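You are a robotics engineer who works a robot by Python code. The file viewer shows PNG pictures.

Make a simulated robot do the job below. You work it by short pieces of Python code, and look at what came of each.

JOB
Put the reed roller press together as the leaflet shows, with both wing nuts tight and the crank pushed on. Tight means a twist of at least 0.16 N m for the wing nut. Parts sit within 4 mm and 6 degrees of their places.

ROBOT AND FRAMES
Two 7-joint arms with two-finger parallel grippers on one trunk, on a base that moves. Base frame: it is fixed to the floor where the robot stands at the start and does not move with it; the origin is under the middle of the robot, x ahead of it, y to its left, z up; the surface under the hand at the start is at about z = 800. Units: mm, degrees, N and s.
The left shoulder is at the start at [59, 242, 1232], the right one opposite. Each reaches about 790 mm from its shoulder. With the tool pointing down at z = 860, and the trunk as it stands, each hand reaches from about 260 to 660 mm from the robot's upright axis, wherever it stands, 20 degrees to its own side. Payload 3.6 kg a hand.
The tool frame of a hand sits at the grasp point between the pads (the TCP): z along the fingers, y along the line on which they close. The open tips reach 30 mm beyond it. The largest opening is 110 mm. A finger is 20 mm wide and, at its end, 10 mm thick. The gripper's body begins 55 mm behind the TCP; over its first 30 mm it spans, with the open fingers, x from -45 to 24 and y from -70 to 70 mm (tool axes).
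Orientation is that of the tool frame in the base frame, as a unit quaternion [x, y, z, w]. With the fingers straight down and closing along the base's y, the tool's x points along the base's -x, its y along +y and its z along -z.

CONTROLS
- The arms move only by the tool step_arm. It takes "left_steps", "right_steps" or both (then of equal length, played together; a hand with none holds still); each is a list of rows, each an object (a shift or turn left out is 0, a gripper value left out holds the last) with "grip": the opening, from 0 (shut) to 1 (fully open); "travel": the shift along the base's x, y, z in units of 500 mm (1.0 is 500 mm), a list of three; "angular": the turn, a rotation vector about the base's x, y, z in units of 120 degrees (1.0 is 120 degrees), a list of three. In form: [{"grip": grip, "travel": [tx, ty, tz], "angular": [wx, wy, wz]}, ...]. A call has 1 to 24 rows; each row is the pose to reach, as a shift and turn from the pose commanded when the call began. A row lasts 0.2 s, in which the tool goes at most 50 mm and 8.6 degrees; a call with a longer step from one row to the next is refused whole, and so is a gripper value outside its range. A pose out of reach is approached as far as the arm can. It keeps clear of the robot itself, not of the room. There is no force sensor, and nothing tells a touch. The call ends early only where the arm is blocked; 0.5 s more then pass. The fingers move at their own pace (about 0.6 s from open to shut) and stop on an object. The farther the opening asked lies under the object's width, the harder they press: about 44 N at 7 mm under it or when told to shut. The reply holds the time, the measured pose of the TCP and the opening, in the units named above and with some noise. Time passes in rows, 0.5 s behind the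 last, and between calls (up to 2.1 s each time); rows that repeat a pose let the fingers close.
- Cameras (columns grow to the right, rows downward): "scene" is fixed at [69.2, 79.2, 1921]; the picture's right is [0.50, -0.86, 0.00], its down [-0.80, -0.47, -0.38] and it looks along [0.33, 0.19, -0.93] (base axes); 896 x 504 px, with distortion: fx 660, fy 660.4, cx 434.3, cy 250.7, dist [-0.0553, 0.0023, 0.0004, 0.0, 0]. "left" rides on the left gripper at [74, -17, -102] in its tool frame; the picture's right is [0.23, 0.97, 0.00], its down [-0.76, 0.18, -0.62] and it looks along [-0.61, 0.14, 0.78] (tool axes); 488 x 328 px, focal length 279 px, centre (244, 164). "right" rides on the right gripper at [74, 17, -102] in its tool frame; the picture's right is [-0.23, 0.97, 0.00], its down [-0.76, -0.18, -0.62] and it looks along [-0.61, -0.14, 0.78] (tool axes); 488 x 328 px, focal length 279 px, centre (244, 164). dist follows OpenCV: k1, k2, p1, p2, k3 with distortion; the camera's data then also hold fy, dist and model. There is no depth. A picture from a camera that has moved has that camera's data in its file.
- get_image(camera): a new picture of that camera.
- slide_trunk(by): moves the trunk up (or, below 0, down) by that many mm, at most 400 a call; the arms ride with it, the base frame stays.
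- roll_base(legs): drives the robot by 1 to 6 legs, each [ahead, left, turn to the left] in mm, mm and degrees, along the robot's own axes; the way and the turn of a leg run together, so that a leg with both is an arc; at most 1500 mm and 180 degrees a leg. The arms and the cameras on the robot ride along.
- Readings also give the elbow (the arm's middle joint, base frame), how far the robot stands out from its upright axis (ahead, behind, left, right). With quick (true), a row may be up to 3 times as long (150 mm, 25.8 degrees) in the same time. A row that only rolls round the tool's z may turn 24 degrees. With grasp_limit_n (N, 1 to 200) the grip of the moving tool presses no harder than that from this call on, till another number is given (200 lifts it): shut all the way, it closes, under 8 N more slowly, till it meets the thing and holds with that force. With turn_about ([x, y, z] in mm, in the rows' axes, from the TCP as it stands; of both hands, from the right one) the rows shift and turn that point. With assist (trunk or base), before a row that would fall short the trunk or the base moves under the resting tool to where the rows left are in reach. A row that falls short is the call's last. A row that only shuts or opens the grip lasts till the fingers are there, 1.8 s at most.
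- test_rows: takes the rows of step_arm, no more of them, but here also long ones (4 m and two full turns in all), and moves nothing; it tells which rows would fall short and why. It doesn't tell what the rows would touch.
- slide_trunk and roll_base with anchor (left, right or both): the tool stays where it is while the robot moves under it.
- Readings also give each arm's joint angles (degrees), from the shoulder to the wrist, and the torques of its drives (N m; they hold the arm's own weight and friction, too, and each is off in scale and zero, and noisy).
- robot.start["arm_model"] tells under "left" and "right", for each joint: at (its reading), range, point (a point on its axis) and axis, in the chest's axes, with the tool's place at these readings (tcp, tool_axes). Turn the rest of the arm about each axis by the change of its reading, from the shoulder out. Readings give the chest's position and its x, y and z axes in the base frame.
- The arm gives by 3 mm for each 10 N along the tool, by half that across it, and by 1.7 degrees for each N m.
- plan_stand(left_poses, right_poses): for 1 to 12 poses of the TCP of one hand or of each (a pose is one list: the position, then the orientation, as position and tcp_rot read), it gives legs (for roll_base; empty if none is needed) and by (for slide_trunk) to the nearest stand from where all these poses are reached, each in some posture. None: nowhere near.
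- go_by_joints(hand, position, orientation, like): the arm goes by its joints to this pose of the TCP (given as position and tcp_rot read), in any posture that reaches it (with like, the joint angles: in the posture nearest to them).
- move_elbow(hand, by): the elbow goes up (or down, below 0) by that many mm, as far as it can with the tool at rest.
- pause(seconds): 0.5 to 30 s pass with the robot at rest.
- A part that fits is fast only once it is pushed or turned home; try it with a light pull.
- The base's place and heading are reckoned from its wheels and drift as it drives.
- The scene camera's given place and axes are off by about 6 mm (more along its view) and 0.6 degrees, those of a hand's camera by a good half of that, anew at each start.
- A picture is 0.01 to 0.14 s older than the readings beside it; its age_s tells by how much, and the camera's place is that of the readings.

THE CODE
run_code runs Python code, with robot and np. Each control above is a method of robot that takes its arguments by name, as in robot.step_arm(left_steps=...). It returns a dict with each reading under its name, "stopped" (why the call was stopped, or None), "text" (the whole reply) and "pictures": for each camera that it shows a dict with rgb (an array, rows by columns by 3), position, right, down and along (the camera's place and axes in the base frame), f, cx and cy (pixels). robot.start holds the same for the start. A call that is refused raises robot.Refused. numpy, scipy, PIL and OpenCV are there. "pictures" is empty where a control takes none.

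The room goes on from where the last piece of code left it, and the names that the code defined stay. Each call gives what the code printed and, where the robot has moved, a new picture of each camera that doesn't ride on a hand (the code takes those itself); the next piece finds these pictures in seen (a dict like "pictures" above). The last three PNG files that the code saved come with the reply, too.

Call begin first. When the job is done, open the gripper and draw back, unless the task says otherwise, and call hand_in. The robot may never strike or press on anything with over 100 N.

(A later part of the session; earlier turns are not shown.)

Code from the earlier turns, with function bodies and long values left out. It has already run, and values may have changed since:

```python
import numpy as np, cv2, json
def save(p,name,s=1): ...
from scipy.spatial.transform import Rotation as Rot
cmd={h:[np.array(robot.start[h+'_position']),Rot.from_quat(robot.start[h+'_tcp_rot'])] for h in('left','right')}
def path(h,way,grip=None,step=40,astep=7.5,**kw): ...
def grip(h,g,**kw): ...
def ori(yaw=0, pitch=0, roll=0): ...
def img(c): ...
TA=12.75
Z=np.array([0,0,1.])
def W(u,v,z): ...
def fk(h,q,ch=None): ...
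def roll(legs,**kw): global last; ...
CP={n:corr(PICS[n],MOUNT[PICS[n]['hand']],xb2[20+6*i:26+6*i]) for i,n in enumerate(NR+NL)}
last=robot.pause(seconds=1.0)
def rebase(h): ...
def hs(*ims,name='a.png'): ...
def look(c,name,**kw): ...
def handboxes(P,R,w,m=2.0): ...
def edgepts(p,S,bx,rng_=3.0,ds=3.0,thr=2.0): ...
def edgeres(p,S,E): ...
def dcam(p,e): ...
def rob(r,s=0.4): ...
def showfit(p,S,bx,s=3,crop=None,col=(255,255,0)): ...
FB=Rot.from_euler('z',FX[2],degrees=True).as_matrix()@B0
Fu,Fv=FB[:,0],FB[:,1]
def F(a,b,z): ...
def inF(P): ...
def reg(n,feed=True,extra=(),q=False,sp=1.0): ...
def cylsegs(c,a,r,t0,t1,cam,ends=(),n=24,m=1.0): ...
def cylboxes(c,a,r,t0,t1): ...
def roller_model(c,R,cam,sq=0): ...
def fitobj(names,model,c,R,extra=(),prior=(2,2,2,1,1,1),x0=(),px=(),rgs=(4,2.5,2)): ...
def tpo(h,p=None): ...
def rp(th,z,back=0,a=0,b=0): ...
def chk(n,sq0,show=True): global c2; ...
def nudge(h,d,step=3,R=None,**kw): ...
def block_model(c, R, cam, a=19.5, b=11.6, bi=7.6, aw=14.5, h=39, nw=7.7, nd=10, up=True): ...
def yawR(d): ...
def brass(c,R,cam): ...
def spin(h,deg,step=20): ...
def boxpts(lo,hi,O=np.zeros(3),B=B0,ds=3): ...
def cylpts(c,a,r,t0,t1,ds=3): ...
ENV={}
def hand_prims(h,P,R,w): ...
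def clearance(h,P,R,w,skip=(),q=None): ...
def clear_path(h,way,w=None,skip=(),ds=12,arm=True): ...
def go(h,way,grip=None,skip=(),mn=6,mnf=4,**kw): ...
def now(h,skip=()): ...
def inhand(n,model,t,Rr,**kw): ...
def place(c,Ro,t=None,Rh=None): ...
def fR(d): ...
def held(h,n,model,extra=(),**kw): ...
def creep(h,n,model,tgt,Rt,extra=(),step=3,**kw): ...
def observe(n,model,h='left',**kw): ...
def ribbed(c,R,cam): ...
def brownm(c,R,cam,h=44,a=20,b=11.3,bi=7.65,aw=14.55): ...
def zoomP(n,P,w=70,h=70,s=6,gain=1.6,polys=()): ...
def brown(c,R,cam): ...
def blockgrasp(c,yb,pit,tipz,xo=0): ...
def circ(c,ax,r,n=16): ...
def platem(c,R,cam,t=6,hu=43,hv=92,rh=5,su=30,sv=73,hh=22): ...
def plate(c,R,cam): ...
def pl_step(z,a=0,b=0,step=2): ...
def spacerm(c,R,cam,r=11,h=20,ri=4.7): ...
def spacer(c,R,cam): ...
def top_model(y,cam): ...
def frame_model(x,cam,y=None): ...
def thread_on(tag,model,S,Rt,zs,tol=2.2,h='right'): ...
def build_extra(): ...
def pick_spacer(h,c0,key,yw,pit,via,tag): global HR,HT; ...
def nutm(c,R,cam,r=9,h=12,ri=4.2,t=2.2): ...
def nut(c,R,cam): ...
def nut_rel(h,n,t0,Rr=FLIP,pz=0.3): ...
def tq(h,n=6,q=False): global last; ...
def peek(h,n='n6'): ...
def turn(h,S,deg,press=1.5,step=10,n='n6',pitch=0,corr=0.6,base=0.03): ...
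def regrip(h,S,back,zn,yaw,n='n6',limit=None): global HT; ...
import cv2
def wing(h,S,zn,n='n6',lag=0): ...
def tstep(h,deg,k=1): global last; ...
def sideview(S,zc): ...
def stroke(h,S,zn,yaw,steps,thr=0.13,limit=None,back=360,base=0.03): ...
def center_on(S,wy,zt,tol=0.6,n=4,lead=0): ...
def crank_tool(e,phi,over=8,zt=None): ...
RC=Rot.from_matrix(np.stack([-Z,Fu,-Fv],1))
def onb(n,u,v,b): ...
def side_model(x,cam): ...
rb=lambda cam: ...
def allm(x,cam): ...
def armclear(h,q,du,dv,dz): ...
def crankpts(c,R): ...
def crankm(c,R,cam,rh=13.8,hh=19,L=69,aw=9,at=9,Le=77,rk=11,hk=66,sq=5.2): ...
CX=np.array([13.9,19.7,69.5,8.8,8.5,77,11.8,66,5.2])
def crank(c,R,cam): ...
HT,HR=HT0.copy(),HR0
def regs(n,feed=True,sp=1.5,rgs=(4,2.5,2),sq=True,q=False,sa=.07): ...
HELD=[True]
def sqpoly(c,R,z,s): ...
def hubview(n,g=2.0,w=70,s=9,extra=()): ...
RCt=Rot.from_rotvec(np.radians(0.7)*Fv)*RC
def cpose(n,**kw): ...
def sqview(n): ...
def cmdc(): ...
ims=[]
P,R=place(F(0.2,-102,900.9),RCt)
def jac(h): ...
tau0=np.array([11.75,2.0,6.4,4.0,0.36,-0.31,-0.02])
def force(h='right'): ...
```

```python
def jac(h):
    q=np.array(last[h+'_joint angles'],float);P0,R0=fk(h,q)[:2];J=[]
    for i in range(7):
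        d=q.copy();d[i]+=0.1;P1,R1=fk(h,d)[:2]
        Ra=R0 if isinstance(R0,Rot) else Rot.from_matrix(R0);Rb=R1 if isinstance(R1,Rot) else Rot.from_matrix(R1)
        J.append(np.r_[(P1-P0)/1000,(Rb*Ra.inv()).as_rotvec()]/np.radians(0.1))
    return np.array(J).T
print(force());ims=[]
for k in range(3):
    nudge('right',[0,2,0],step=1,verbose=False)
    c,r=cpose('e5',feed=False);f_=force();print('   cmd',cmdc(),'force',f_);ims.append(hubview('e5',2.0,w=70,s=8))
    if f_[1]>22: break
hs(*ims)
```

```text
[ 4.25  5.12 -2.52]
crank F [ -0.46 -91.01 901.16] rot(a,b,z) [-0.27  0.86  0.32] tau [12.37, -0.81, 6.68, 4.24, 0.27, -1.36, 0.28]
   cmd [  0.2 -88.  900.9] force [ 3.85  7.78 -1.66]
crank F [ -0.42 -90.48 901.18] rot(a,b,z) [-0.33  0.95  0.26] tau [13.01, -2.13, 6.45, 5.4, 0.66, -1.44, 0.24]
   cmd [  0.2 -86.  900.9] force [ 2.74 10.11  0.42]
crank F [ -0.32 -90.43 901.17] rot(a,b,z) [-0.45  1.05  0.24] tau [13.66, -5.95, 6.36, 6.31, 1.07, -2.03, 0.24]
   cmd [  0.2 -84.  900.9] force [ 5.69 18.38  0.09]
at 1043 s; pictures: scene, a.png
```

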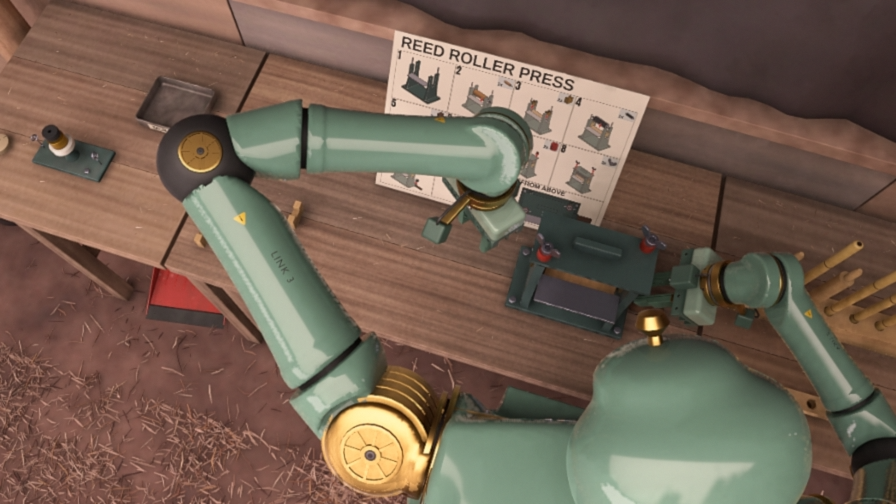

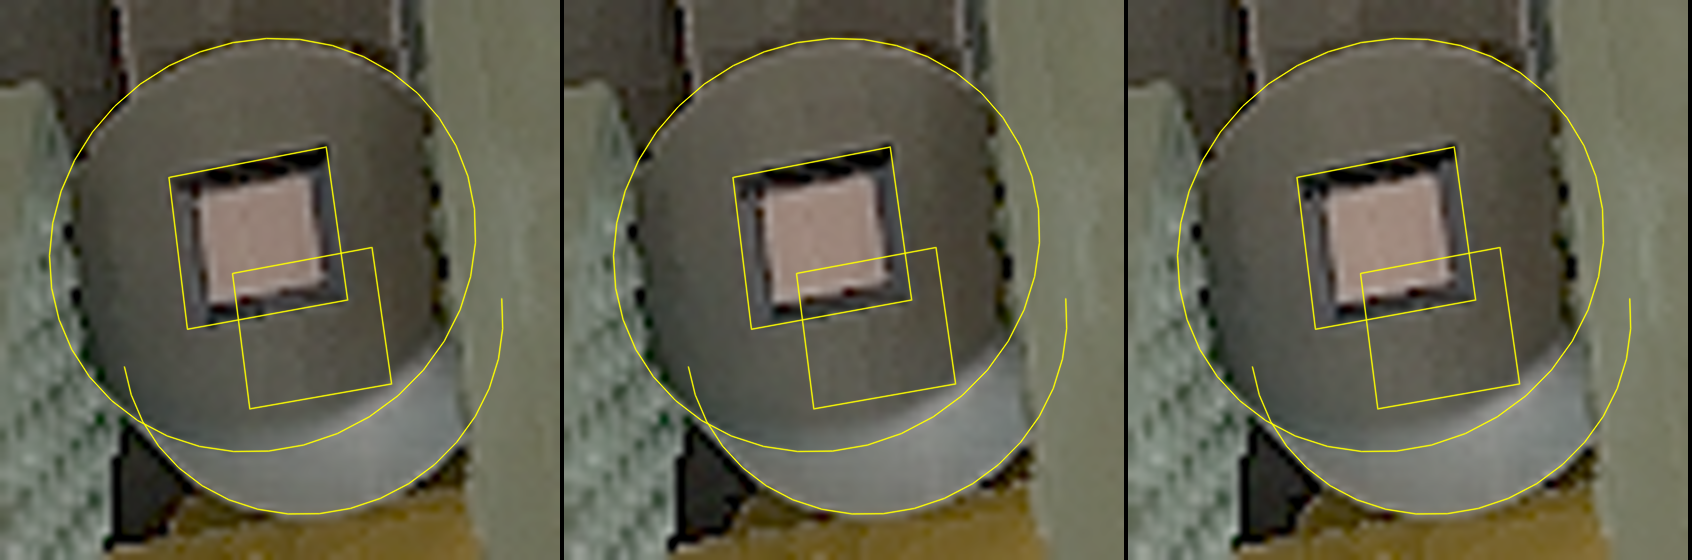

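```python
ims=[]
nudge('right',[0,-6,0],step=1.5,verbose=False);c,r=cpose('e6',feed=False);print('   cmd',cmdc(),'force',force());ims.append(hubview('e6',2.0,w=60,s=7))
for k in range(3):
    nudge('right',[0,-1.7,0],step=1,verbose=False)
    c,r=cpose('e6',feed=False);f_=force();print('   cmd',cmdc(),'force',f_);ims.append(hubview('e6',2.0,w=60,s=7))
    if f_[1]<-7 or c[1]<-94: break
hs(*ims)
```

```text
crank F [ -0.4  -90.44 901.14] rot(a,b,z) [-0.43  0.9   0.21] tau [12.93, 1.45, 7.03, 3.51, -0.02, -0.87, 0.18]
   cmd [  0.2 -90.  900.9] force [ 3.85  2.54 -0.37]
crank F [ -0.41 -91.82 901.14] rot(a,b,z) [-0.39  0.82  0.16] tau [12.37, 2.78, 7.56, 3.31, -0.01, -0.73, 0.11]
   cmd [  0.2 -91.7 900.9] force [ 2.44 -1.15 -0.13]
crank F [ -0.41 -92.45 901.15] rot(a,b,z) [-0.38  0.8   0.22] tau [12.71, 2.98, 7.37, 3.44, -0.12, -0.58, 0.11]
   cmd [  0.2 -93.4 900.9] force [ 1.96 -1.41  0.72]
crank F [ -0.4  -92.55 901.1 ] rot(a,b,z) [-0.28  0.79  0.18] tau [12.05, 5.24, 7.17, 1.78, -0.7, -0.37, 0.15]
   cmd [  0.2 -95.1 900.9] force [ 3.12 -5.17 -2.07]
at 1048 s; pictures: scene, a.png
```

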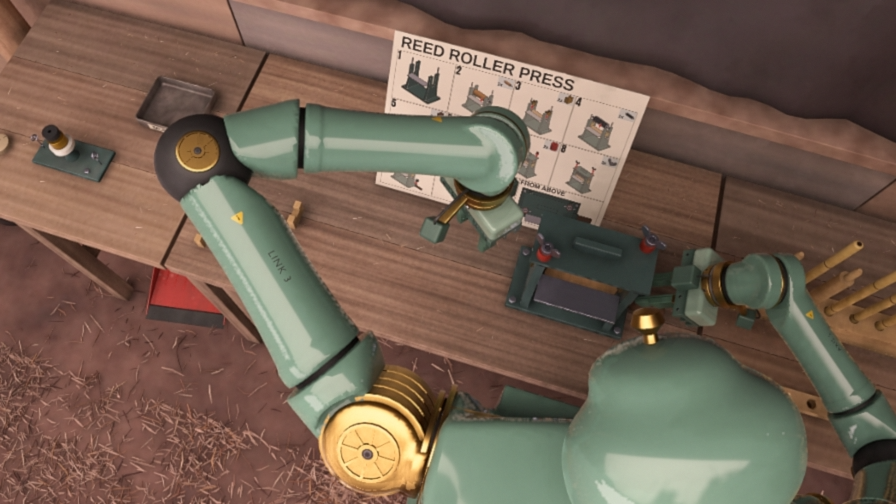

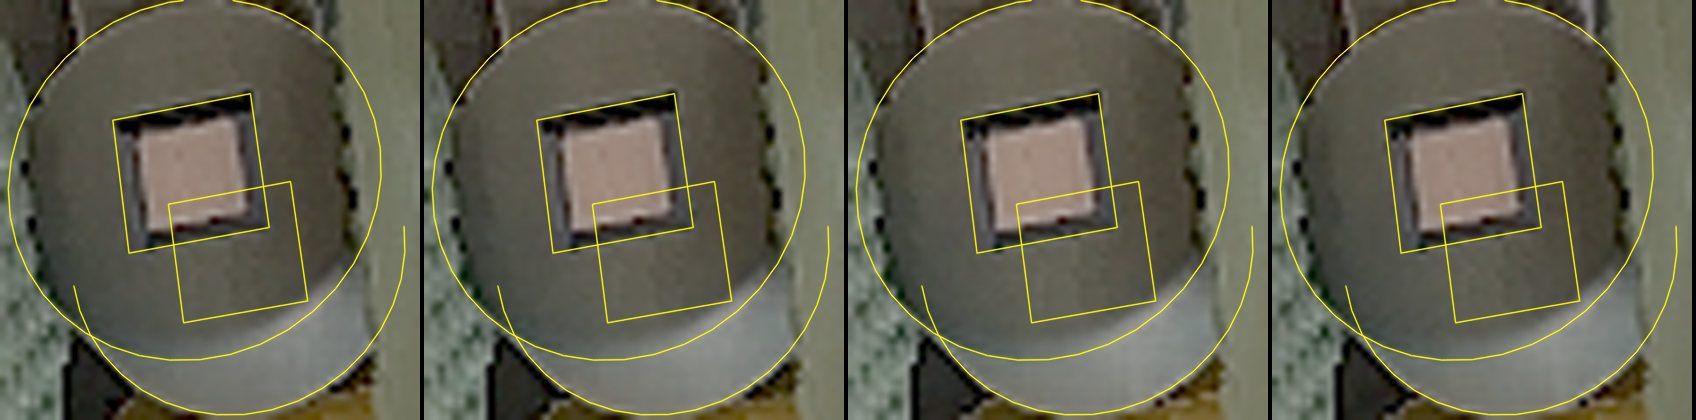

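```python
nudge('right',[-0.5,4.2,0.2],step=1.5,verbose=False);c,r=cpose('e7',feed=False);print('   cmd',cmdc(),'force',force())
grip('right',50/110);HELD[0]=False
rebase('right');P,R=cmd['right'];zt=R.apply([0,0,1])
ENV['crank']=crankpts(F(0,-91.3,900.8),RC)
go('right',[(P-zt*15+Z*10,None),(P-zt*25+Z*40-Fv*10,None)],step=8,mnf=3)
look('right','f1',show=False);save(CP['f1'],'a.png',3)
```

```text
crank F [ -0.35 -92.15 901.13] rot(a,b,z) [-0.35  0.9   0.21] tau [12.87, 0.99, 7.62, 3.97, 0.15, -0.92, 0.23]
   cmd [ -0.3 -90.9 901.1] force [3.15 2.8  0.75]
right t 1050.2 uvz [ 522.63 -191.46  914.  ] err [ 7.84  2.51 -1.45] rerr [ 0.09 -0.23  0.05] w 50.2 q [38.4, 34.2, -48.9, 105.4, -133.2, 84.2, 113.7]
  closest ('fing', (9.1, 'crank', 0))
right t 1052.4 uvz [ 521.   -218.16  973.7 ] err [4.51 0.78 0.08] rerr [0.06 0.09 0.17] w 50.2 q [42.6, 39.5, -45.5, 112.1, -129.2, 90.5, 115.4]
at 1053 s; pictures: scene, a.png
```

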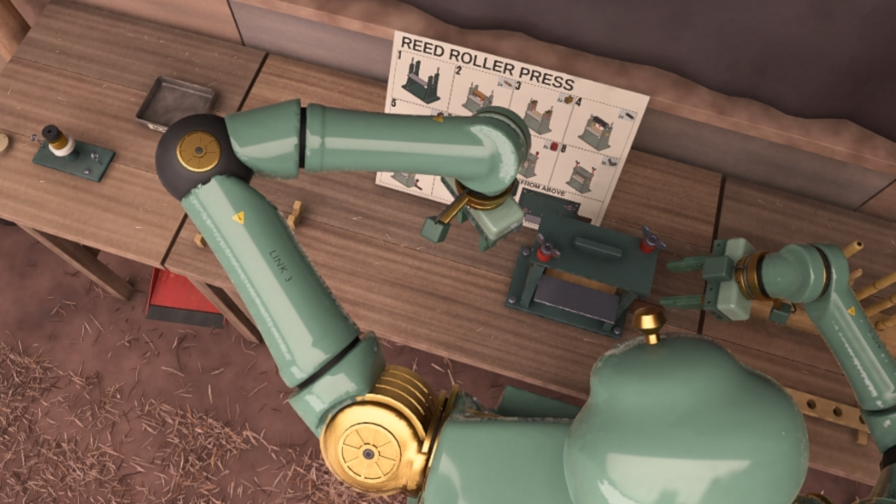

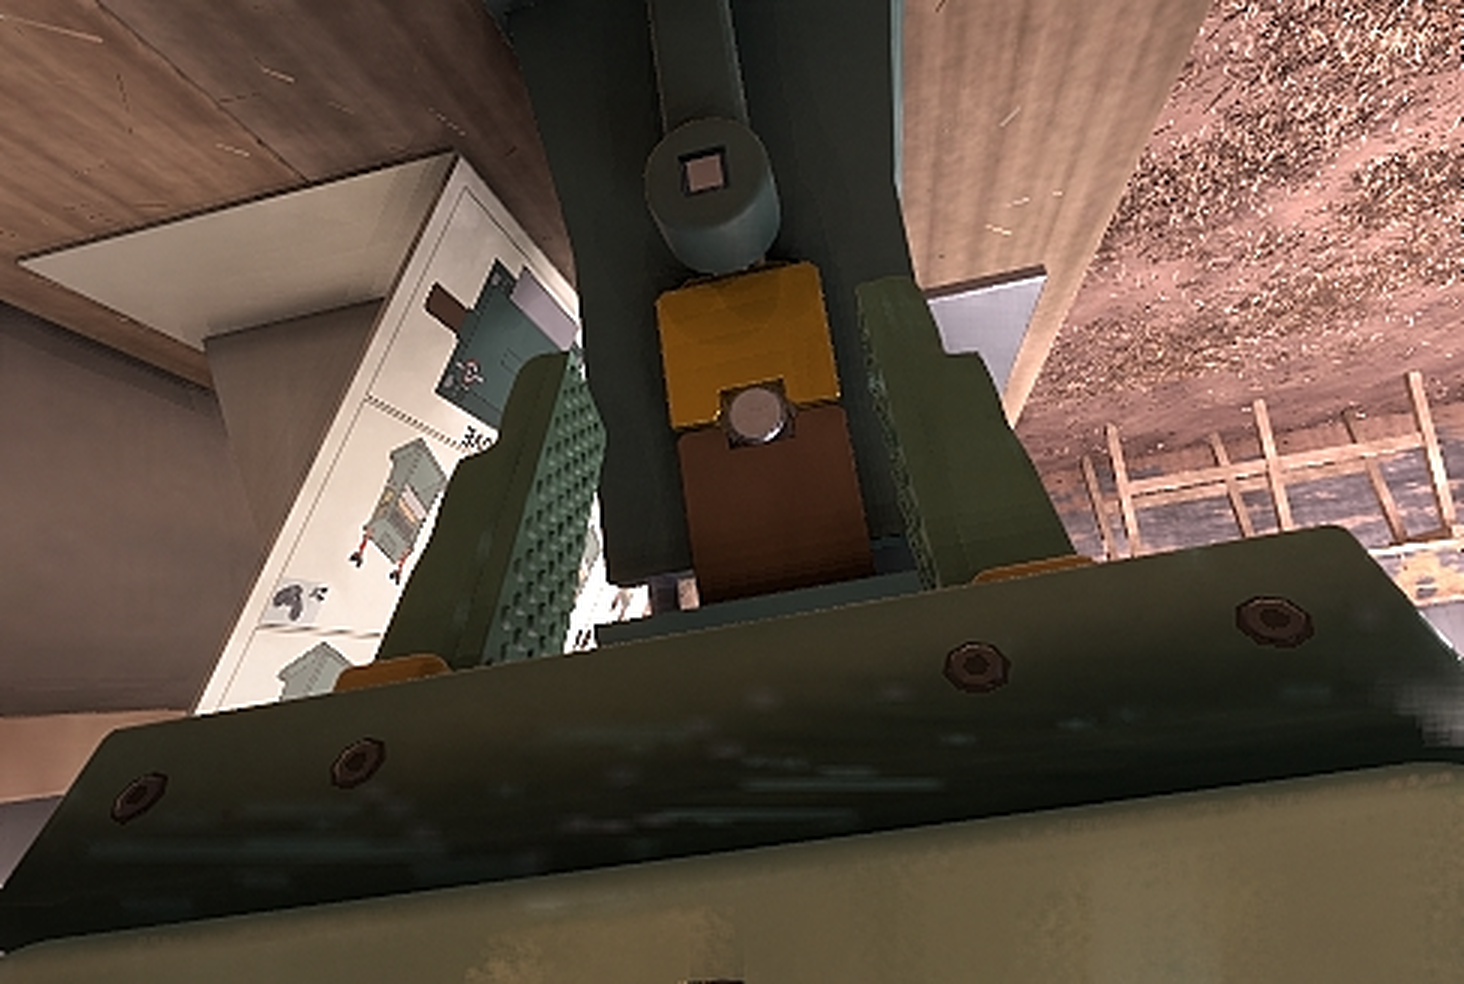

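```python
rebase('right')
go('right',[(W(460,-265,985),ori(TA-285,30))],grip=1.0,step=20)
look('right','f2',show=False)
bxc=crank(F(0,-91.5,900.8),RC,CP['f2']['position'])[1]
p=reg('f2',extra=bxc,feed=False)
c,Rr,_=fitobj(['f2'],crank,F(0,-91.5,900.8),RC,prior=(2,2,2,2,4,2),rgs=(3,2,1.5))
im1=showfit(p,*fitobj.m(p),s=2)
go('right',[(W(420,-245,1010),ori(TA-310,25))],step=20)
look('right','f3',show=False)
rebase('left');go('left',[(W(440,70,1050),ori(TA-55,22))],grip=1.0,step=25)
look('left','f4',show=False)
up=lambda n:cv2.resize(np.ascontiguousarray(CP[n]['rgb'][::-1,::-1]),None,fx=2,fy=2,interpolation=cv2.INTER_CUBIC)
save(im1,'b.png');hs(up('f3'),up('f4'))
```

```text
right t 1054.1 uvz [ 466.64 -261.74  986.1 ] err [6.64 3.26 1.1 ] rerr [ 0.17 -0.03  0.32] w 110.1 q [36.2, 50.3, -42.0, 131.0, -139.7, 94.4, 137.5]
reg f2 [-1.04  0.06 -0.    0.    0.01  0.01] sd [0.34 0.61 1.  ] n 40 med 0.11 tcp F [ -54.74 -189.38  986.05]
fit ['f2'] F [ -0.32 -91.77 901.17] d [-0.32 -0.27  0.37  2.93 -0.64  1.88] sd [0.66 1.14 0.91 0.74 0.36 0.54] n 80 med 0.18
right hand would fall short: row 1 (row 1: joint 4, 5 at its end (1 is at the shoulder); short by 7.0 mm and 3.0 degrees; the last pose is in reach with the trunk moved by 50.0 mm; with assist the robot looks for a place from which the rows are in reach)
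Traceback (most recent call last):
  File "code193", line 8, in <module>
    go('right',[(W(420,-245,1010),ori(TA-310,25))],step=20)
    ~~^^^^^^^^^^^^^^^^^^^^^^^^^^^^^^^^^^^^^^^^^^^^^^^^^^^^^
  File "code59", line 69, in go
    if not ok(h,way): raise RuntimeError('not reachable')
                      ^^^^^^^^^^^^^^^^^^^^^^^^^^^^^^^^^^^
RuntimeError: not reachable
at 1055 s; pictures: scene
```

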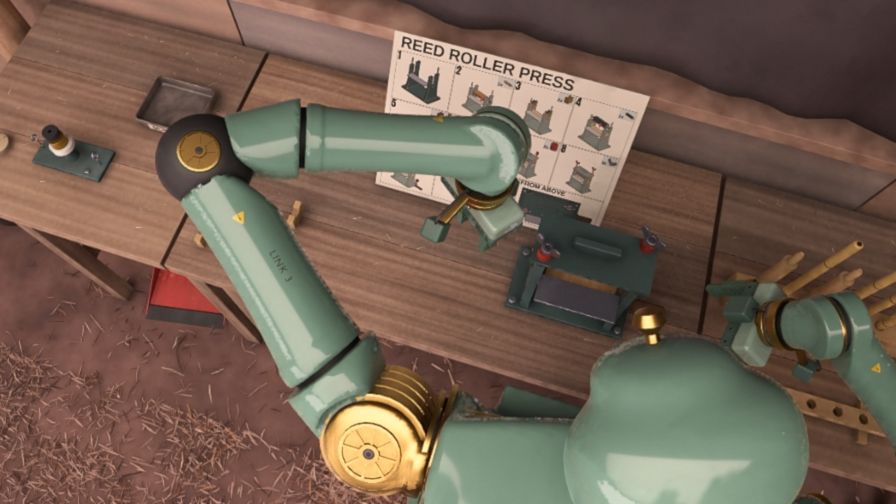

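```python
rebase('right');go('right',[(W(465,-275,1020),ori(TA-280,25))],step=20)
roll([[-150,0,0]])
KF={h:None for h in('left','right')};rebase('left');rebase('right')
go('right',[(W(385,-235,985),ori(TA-312,35))],step=20)
look('right','f3',show=False)
go('left',[(W(385,30,1000),ori(TA-38,32))],grip=1.0,step=25)
look('left','f4',show=False)
up=lambda n:cv2.resize(np.ascontiguousarray(CP[n]['rgb'][::-1,::-1]),None,fx=2,fy=2,interpolation=cv2.INTER_CUBIC)
save(im1,'b.png');hs(up('f3'),up('f4'))
```

```text
right t 1055.3 uvz [ 470.62 -272.69 1019.2 ] err [ 5.62  2.31 -0.8 ] rerr [-0.13  0.13 -0.23] w 110.1 q [46.7, 50.9, -44.7, 130.3, -136.5, 104.6, 132.2]
None [-24.8, -122.3, 13.2] [ -51.18 -113.81    0.  ] [440.0, 315.0, 548.0, 545.0]
right t 1058.4 uvz [ 391.16 -233.28  984.9 ] err [ 6.16  1.72 -0.1 ] rerr [-0.  -0.1  0.1] w 110.1 q [37.4, 38.2, -42.3, 123.9, -160.6, 94.7, 161.6]
left t 1060.8 uvz [ 392.2    31.42 1000.2 ] err [7.2  1.42 0.2 ] rerr [-0.06  0.15  0.09] w 110.2 q [97.7, 51.4, -110.6, 126.5, 70.4, -59.2, 66.2]
at 1061 s; pictures: scene, b.png, a.png
```

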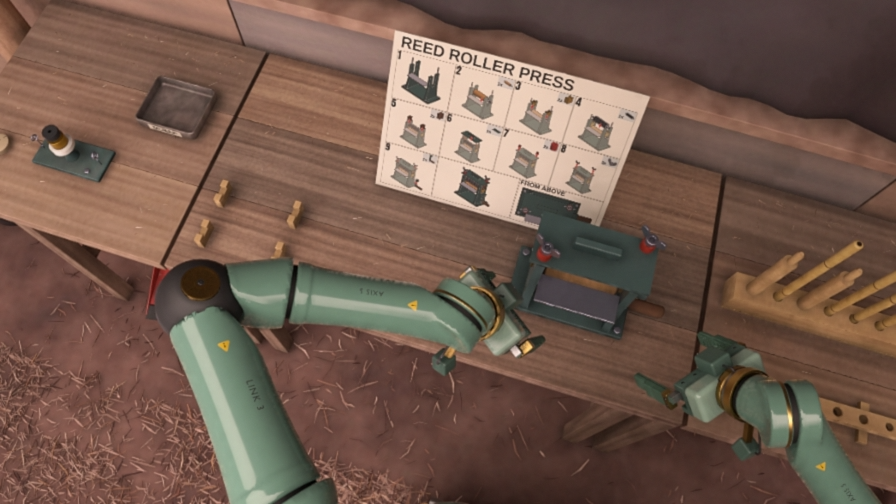

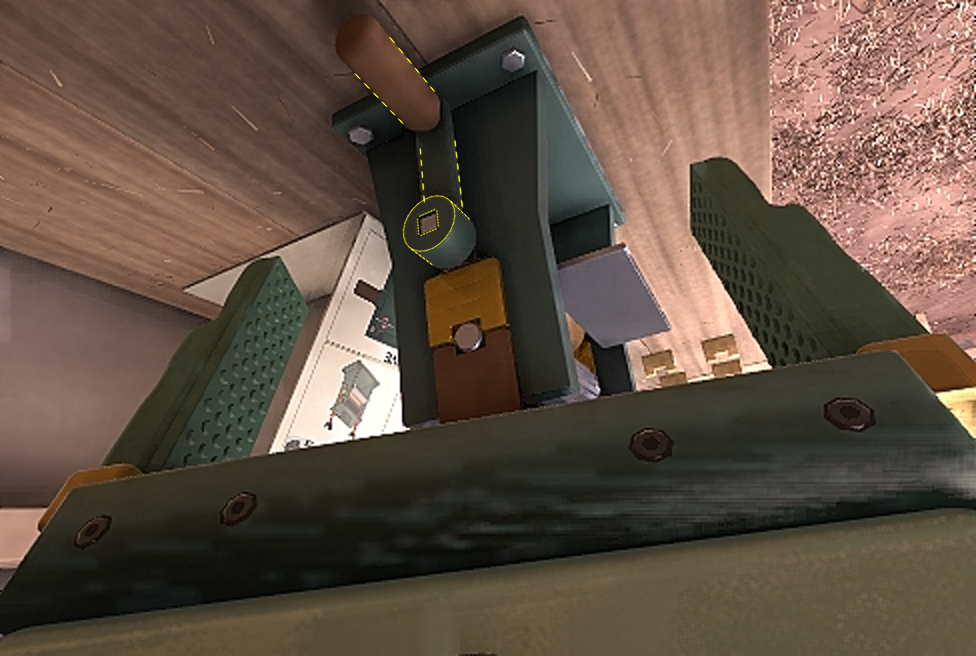

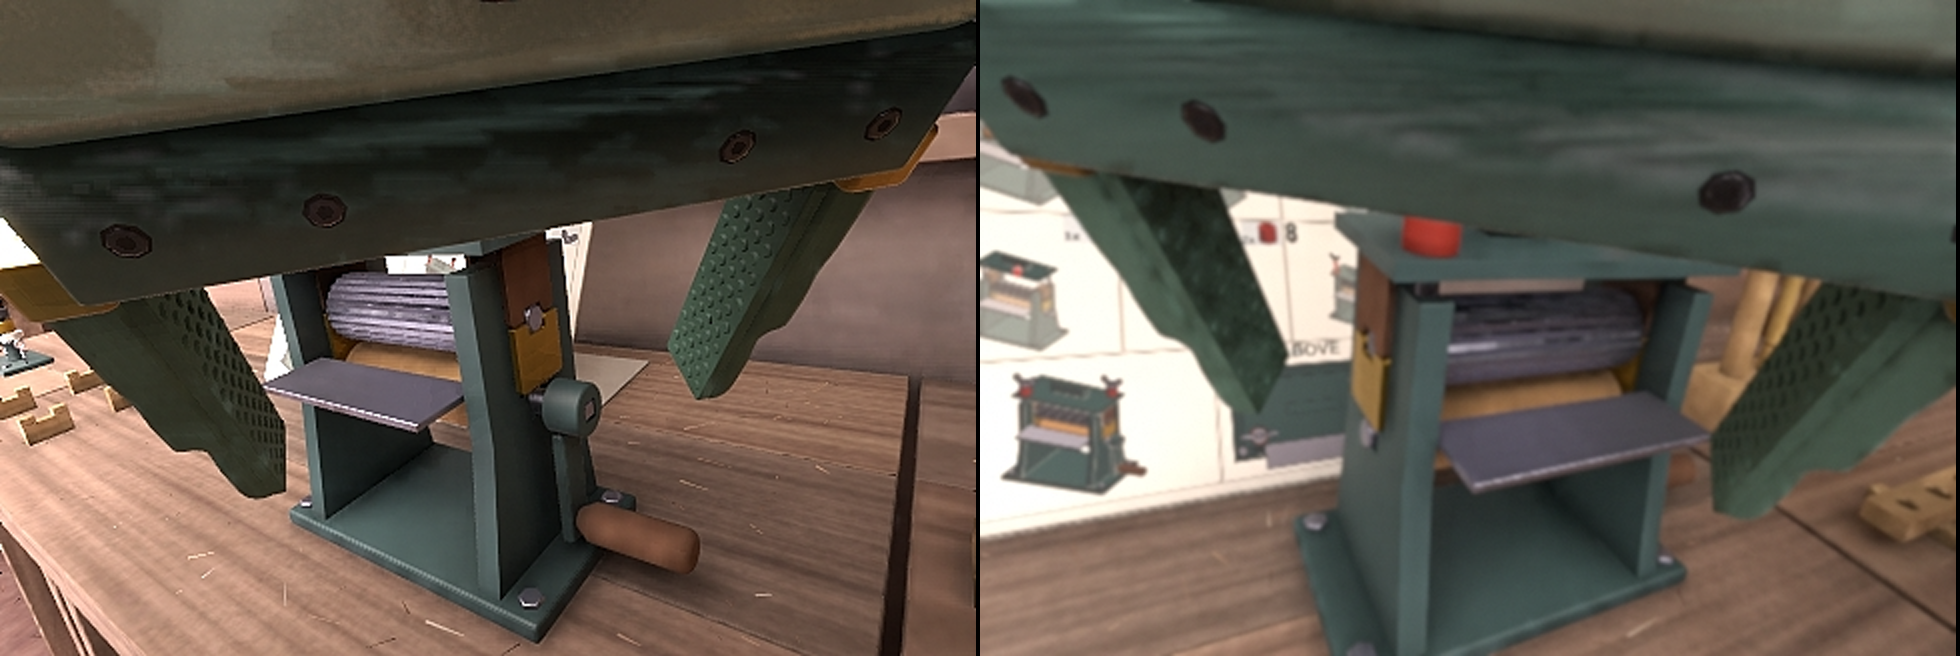

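```python
p=reg('f3',extra=crank(F(0,-91.5,900.8),RC,CP['f3']['position'])[1],feed=False,sp=4);p=reg('f3',extra=crank(F(0,-91.5,900.8),RC,CP['f3']['position'])[1],feed=False,sp=2)
c,Rr,x_=fitobj(['f2','f3'],crankm,F(0,-91.5,900.8),RC,prior=(2,2,2,3,4,3),x0=CX,px=(.2,.3,1.5,.5,1,.1,.5,.1,.2),rgs=(3,2,1.5))
rebase('right');rebase('left')
go('right',[(W(350,-260,1075),ori(TA-305,28))],step=25)
go('left',[(W(330,90,1080),ori(TA-35,22))],step=25)
robot.pause(seconds=5)
look('right','f5',show=False);sc=img('scene')
hs(up('f5'),cv2.resize(sc['rgb'][195:350,490:690],None,fx=4.5,fy=4.5,interpolation=cv2.INTER_CUBIC))
now('left');now('right')
```

```text
reg f3 [-0.93 -0.37 -0.42 -0.   -0.   -0.03] sd [0.6  0.46 1.04] n 60 med 0.12 tcp F [-128.92 -160.65  985.29]
reg f3 [-0.1   0.03  0.01 -0.   -0.   -0.02] sd [0.59 0.46 0.95] n 56 med 0.1 tcp F [-129.   -160.65  985.29]
fit ['f2', 'f3'] F [  0.36 -90.95 899.93] d [ 0.36  0.55 -0.87  1.08 -0.11  0.89 13.86 19.77 68.14  9.43  9.61 77.   10.86 66.    5.16] sd [0.3  0.36 0.34 0.49 0.37 0.49 0.11 0.26 0.45 0.23 0.56 0.1  0.11 0.1  0.17] n 168 med 0.17
right t 1062.6 uvz [ 354.76 -259.59 1073.3 ] err [ 4.76  0.41 -1.7 ] rerr [ 0.04  0.01 -0.1 ] w 110.1 q [52.5, 44.5, -40.9, 131.6, -148.3, 113.7, 155.9]
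left t 1064.1 uvz [ 333.89   91.77 1079.  ] err [ 3.89  1.77 -1.  ] rerr [ 0.02 -0.11  0.17] w 110.2 q [115.8, 63.7, -111.8, 137.8, 99.9, -75.5, 62.8]
{'body': (171.2, 'nutL'), 'back': (196.5, 'nutL'), 'fing': (141.1, 'nutL'), 'cam': (264.3, 'nutL'), 'wrist': (226.5, 'nutL'), 'arm': (260.2, 'nutL')} [ 157.4   392.95 1300.1 ]
{'body': (196.3, 'nutR'), 'back': (210.9, 'rack'), 'fing': (136.1, 'top'), 'wrist': (242.3, 'rack'), 'arm': (254.3, 'rack'), 'cam': (278.7, 'top')} [ 192.21 -564.23 1104.9 ]
at 1070 s; pictures: scene, a.png
```

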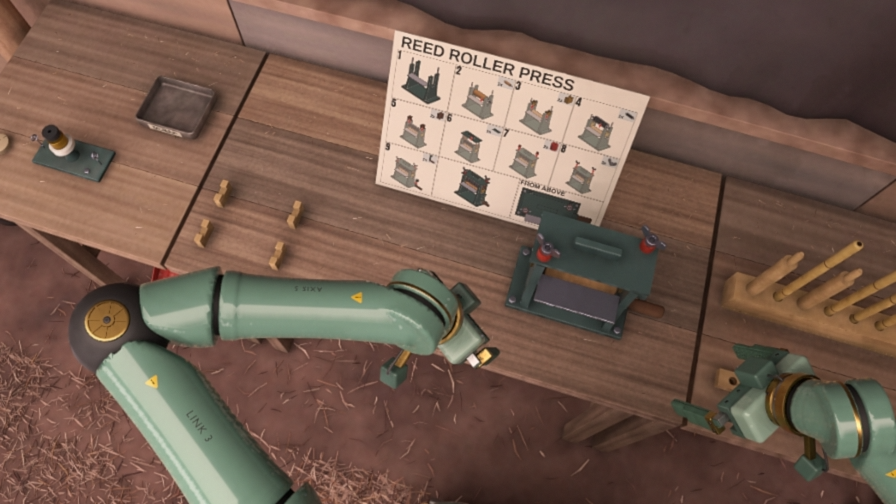

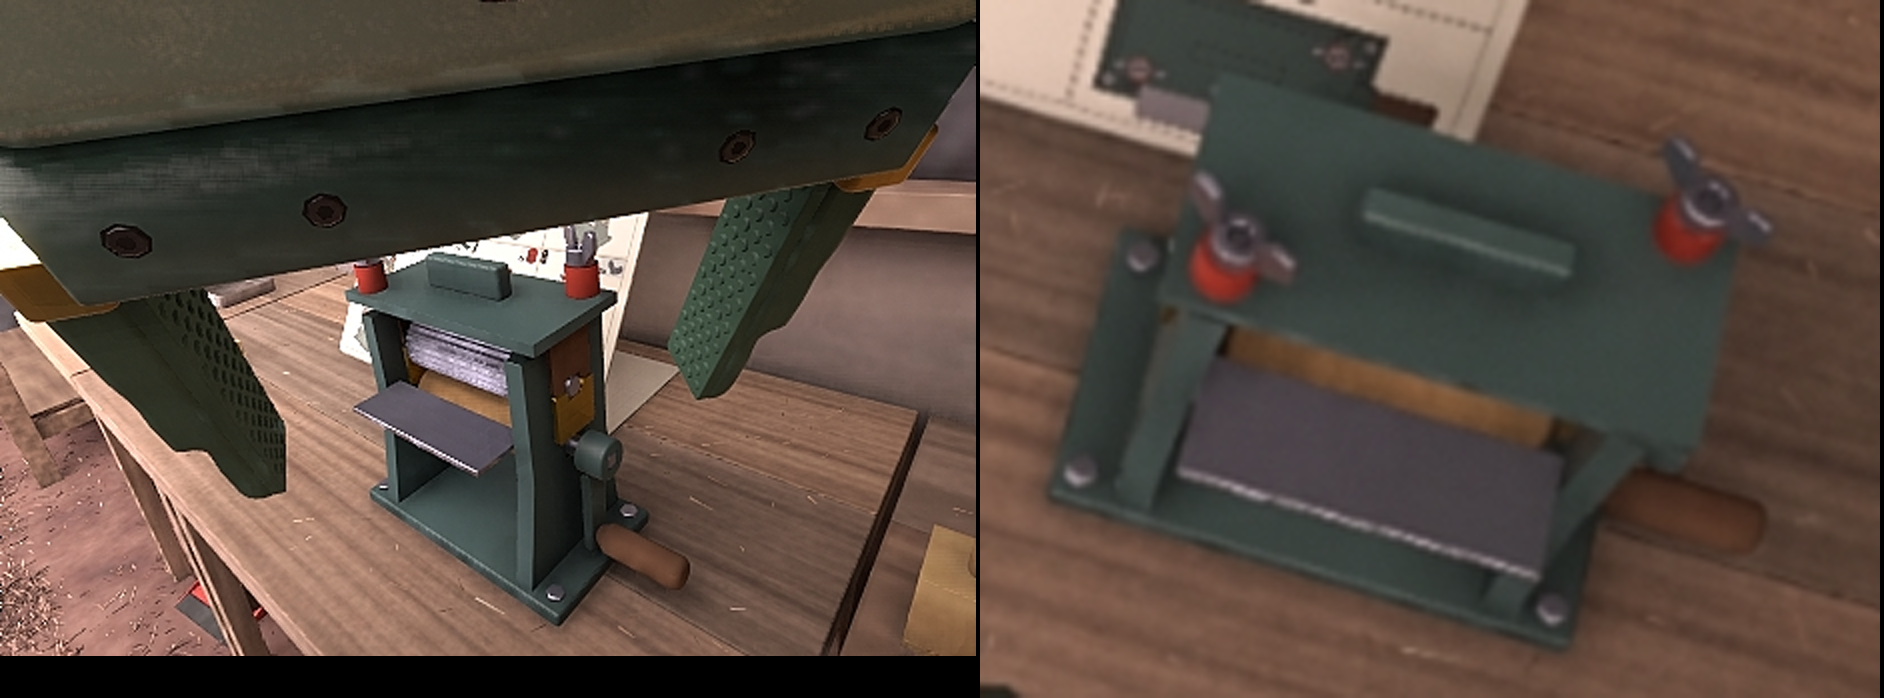

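Request:
hand_in()

```text
Handed in.
```

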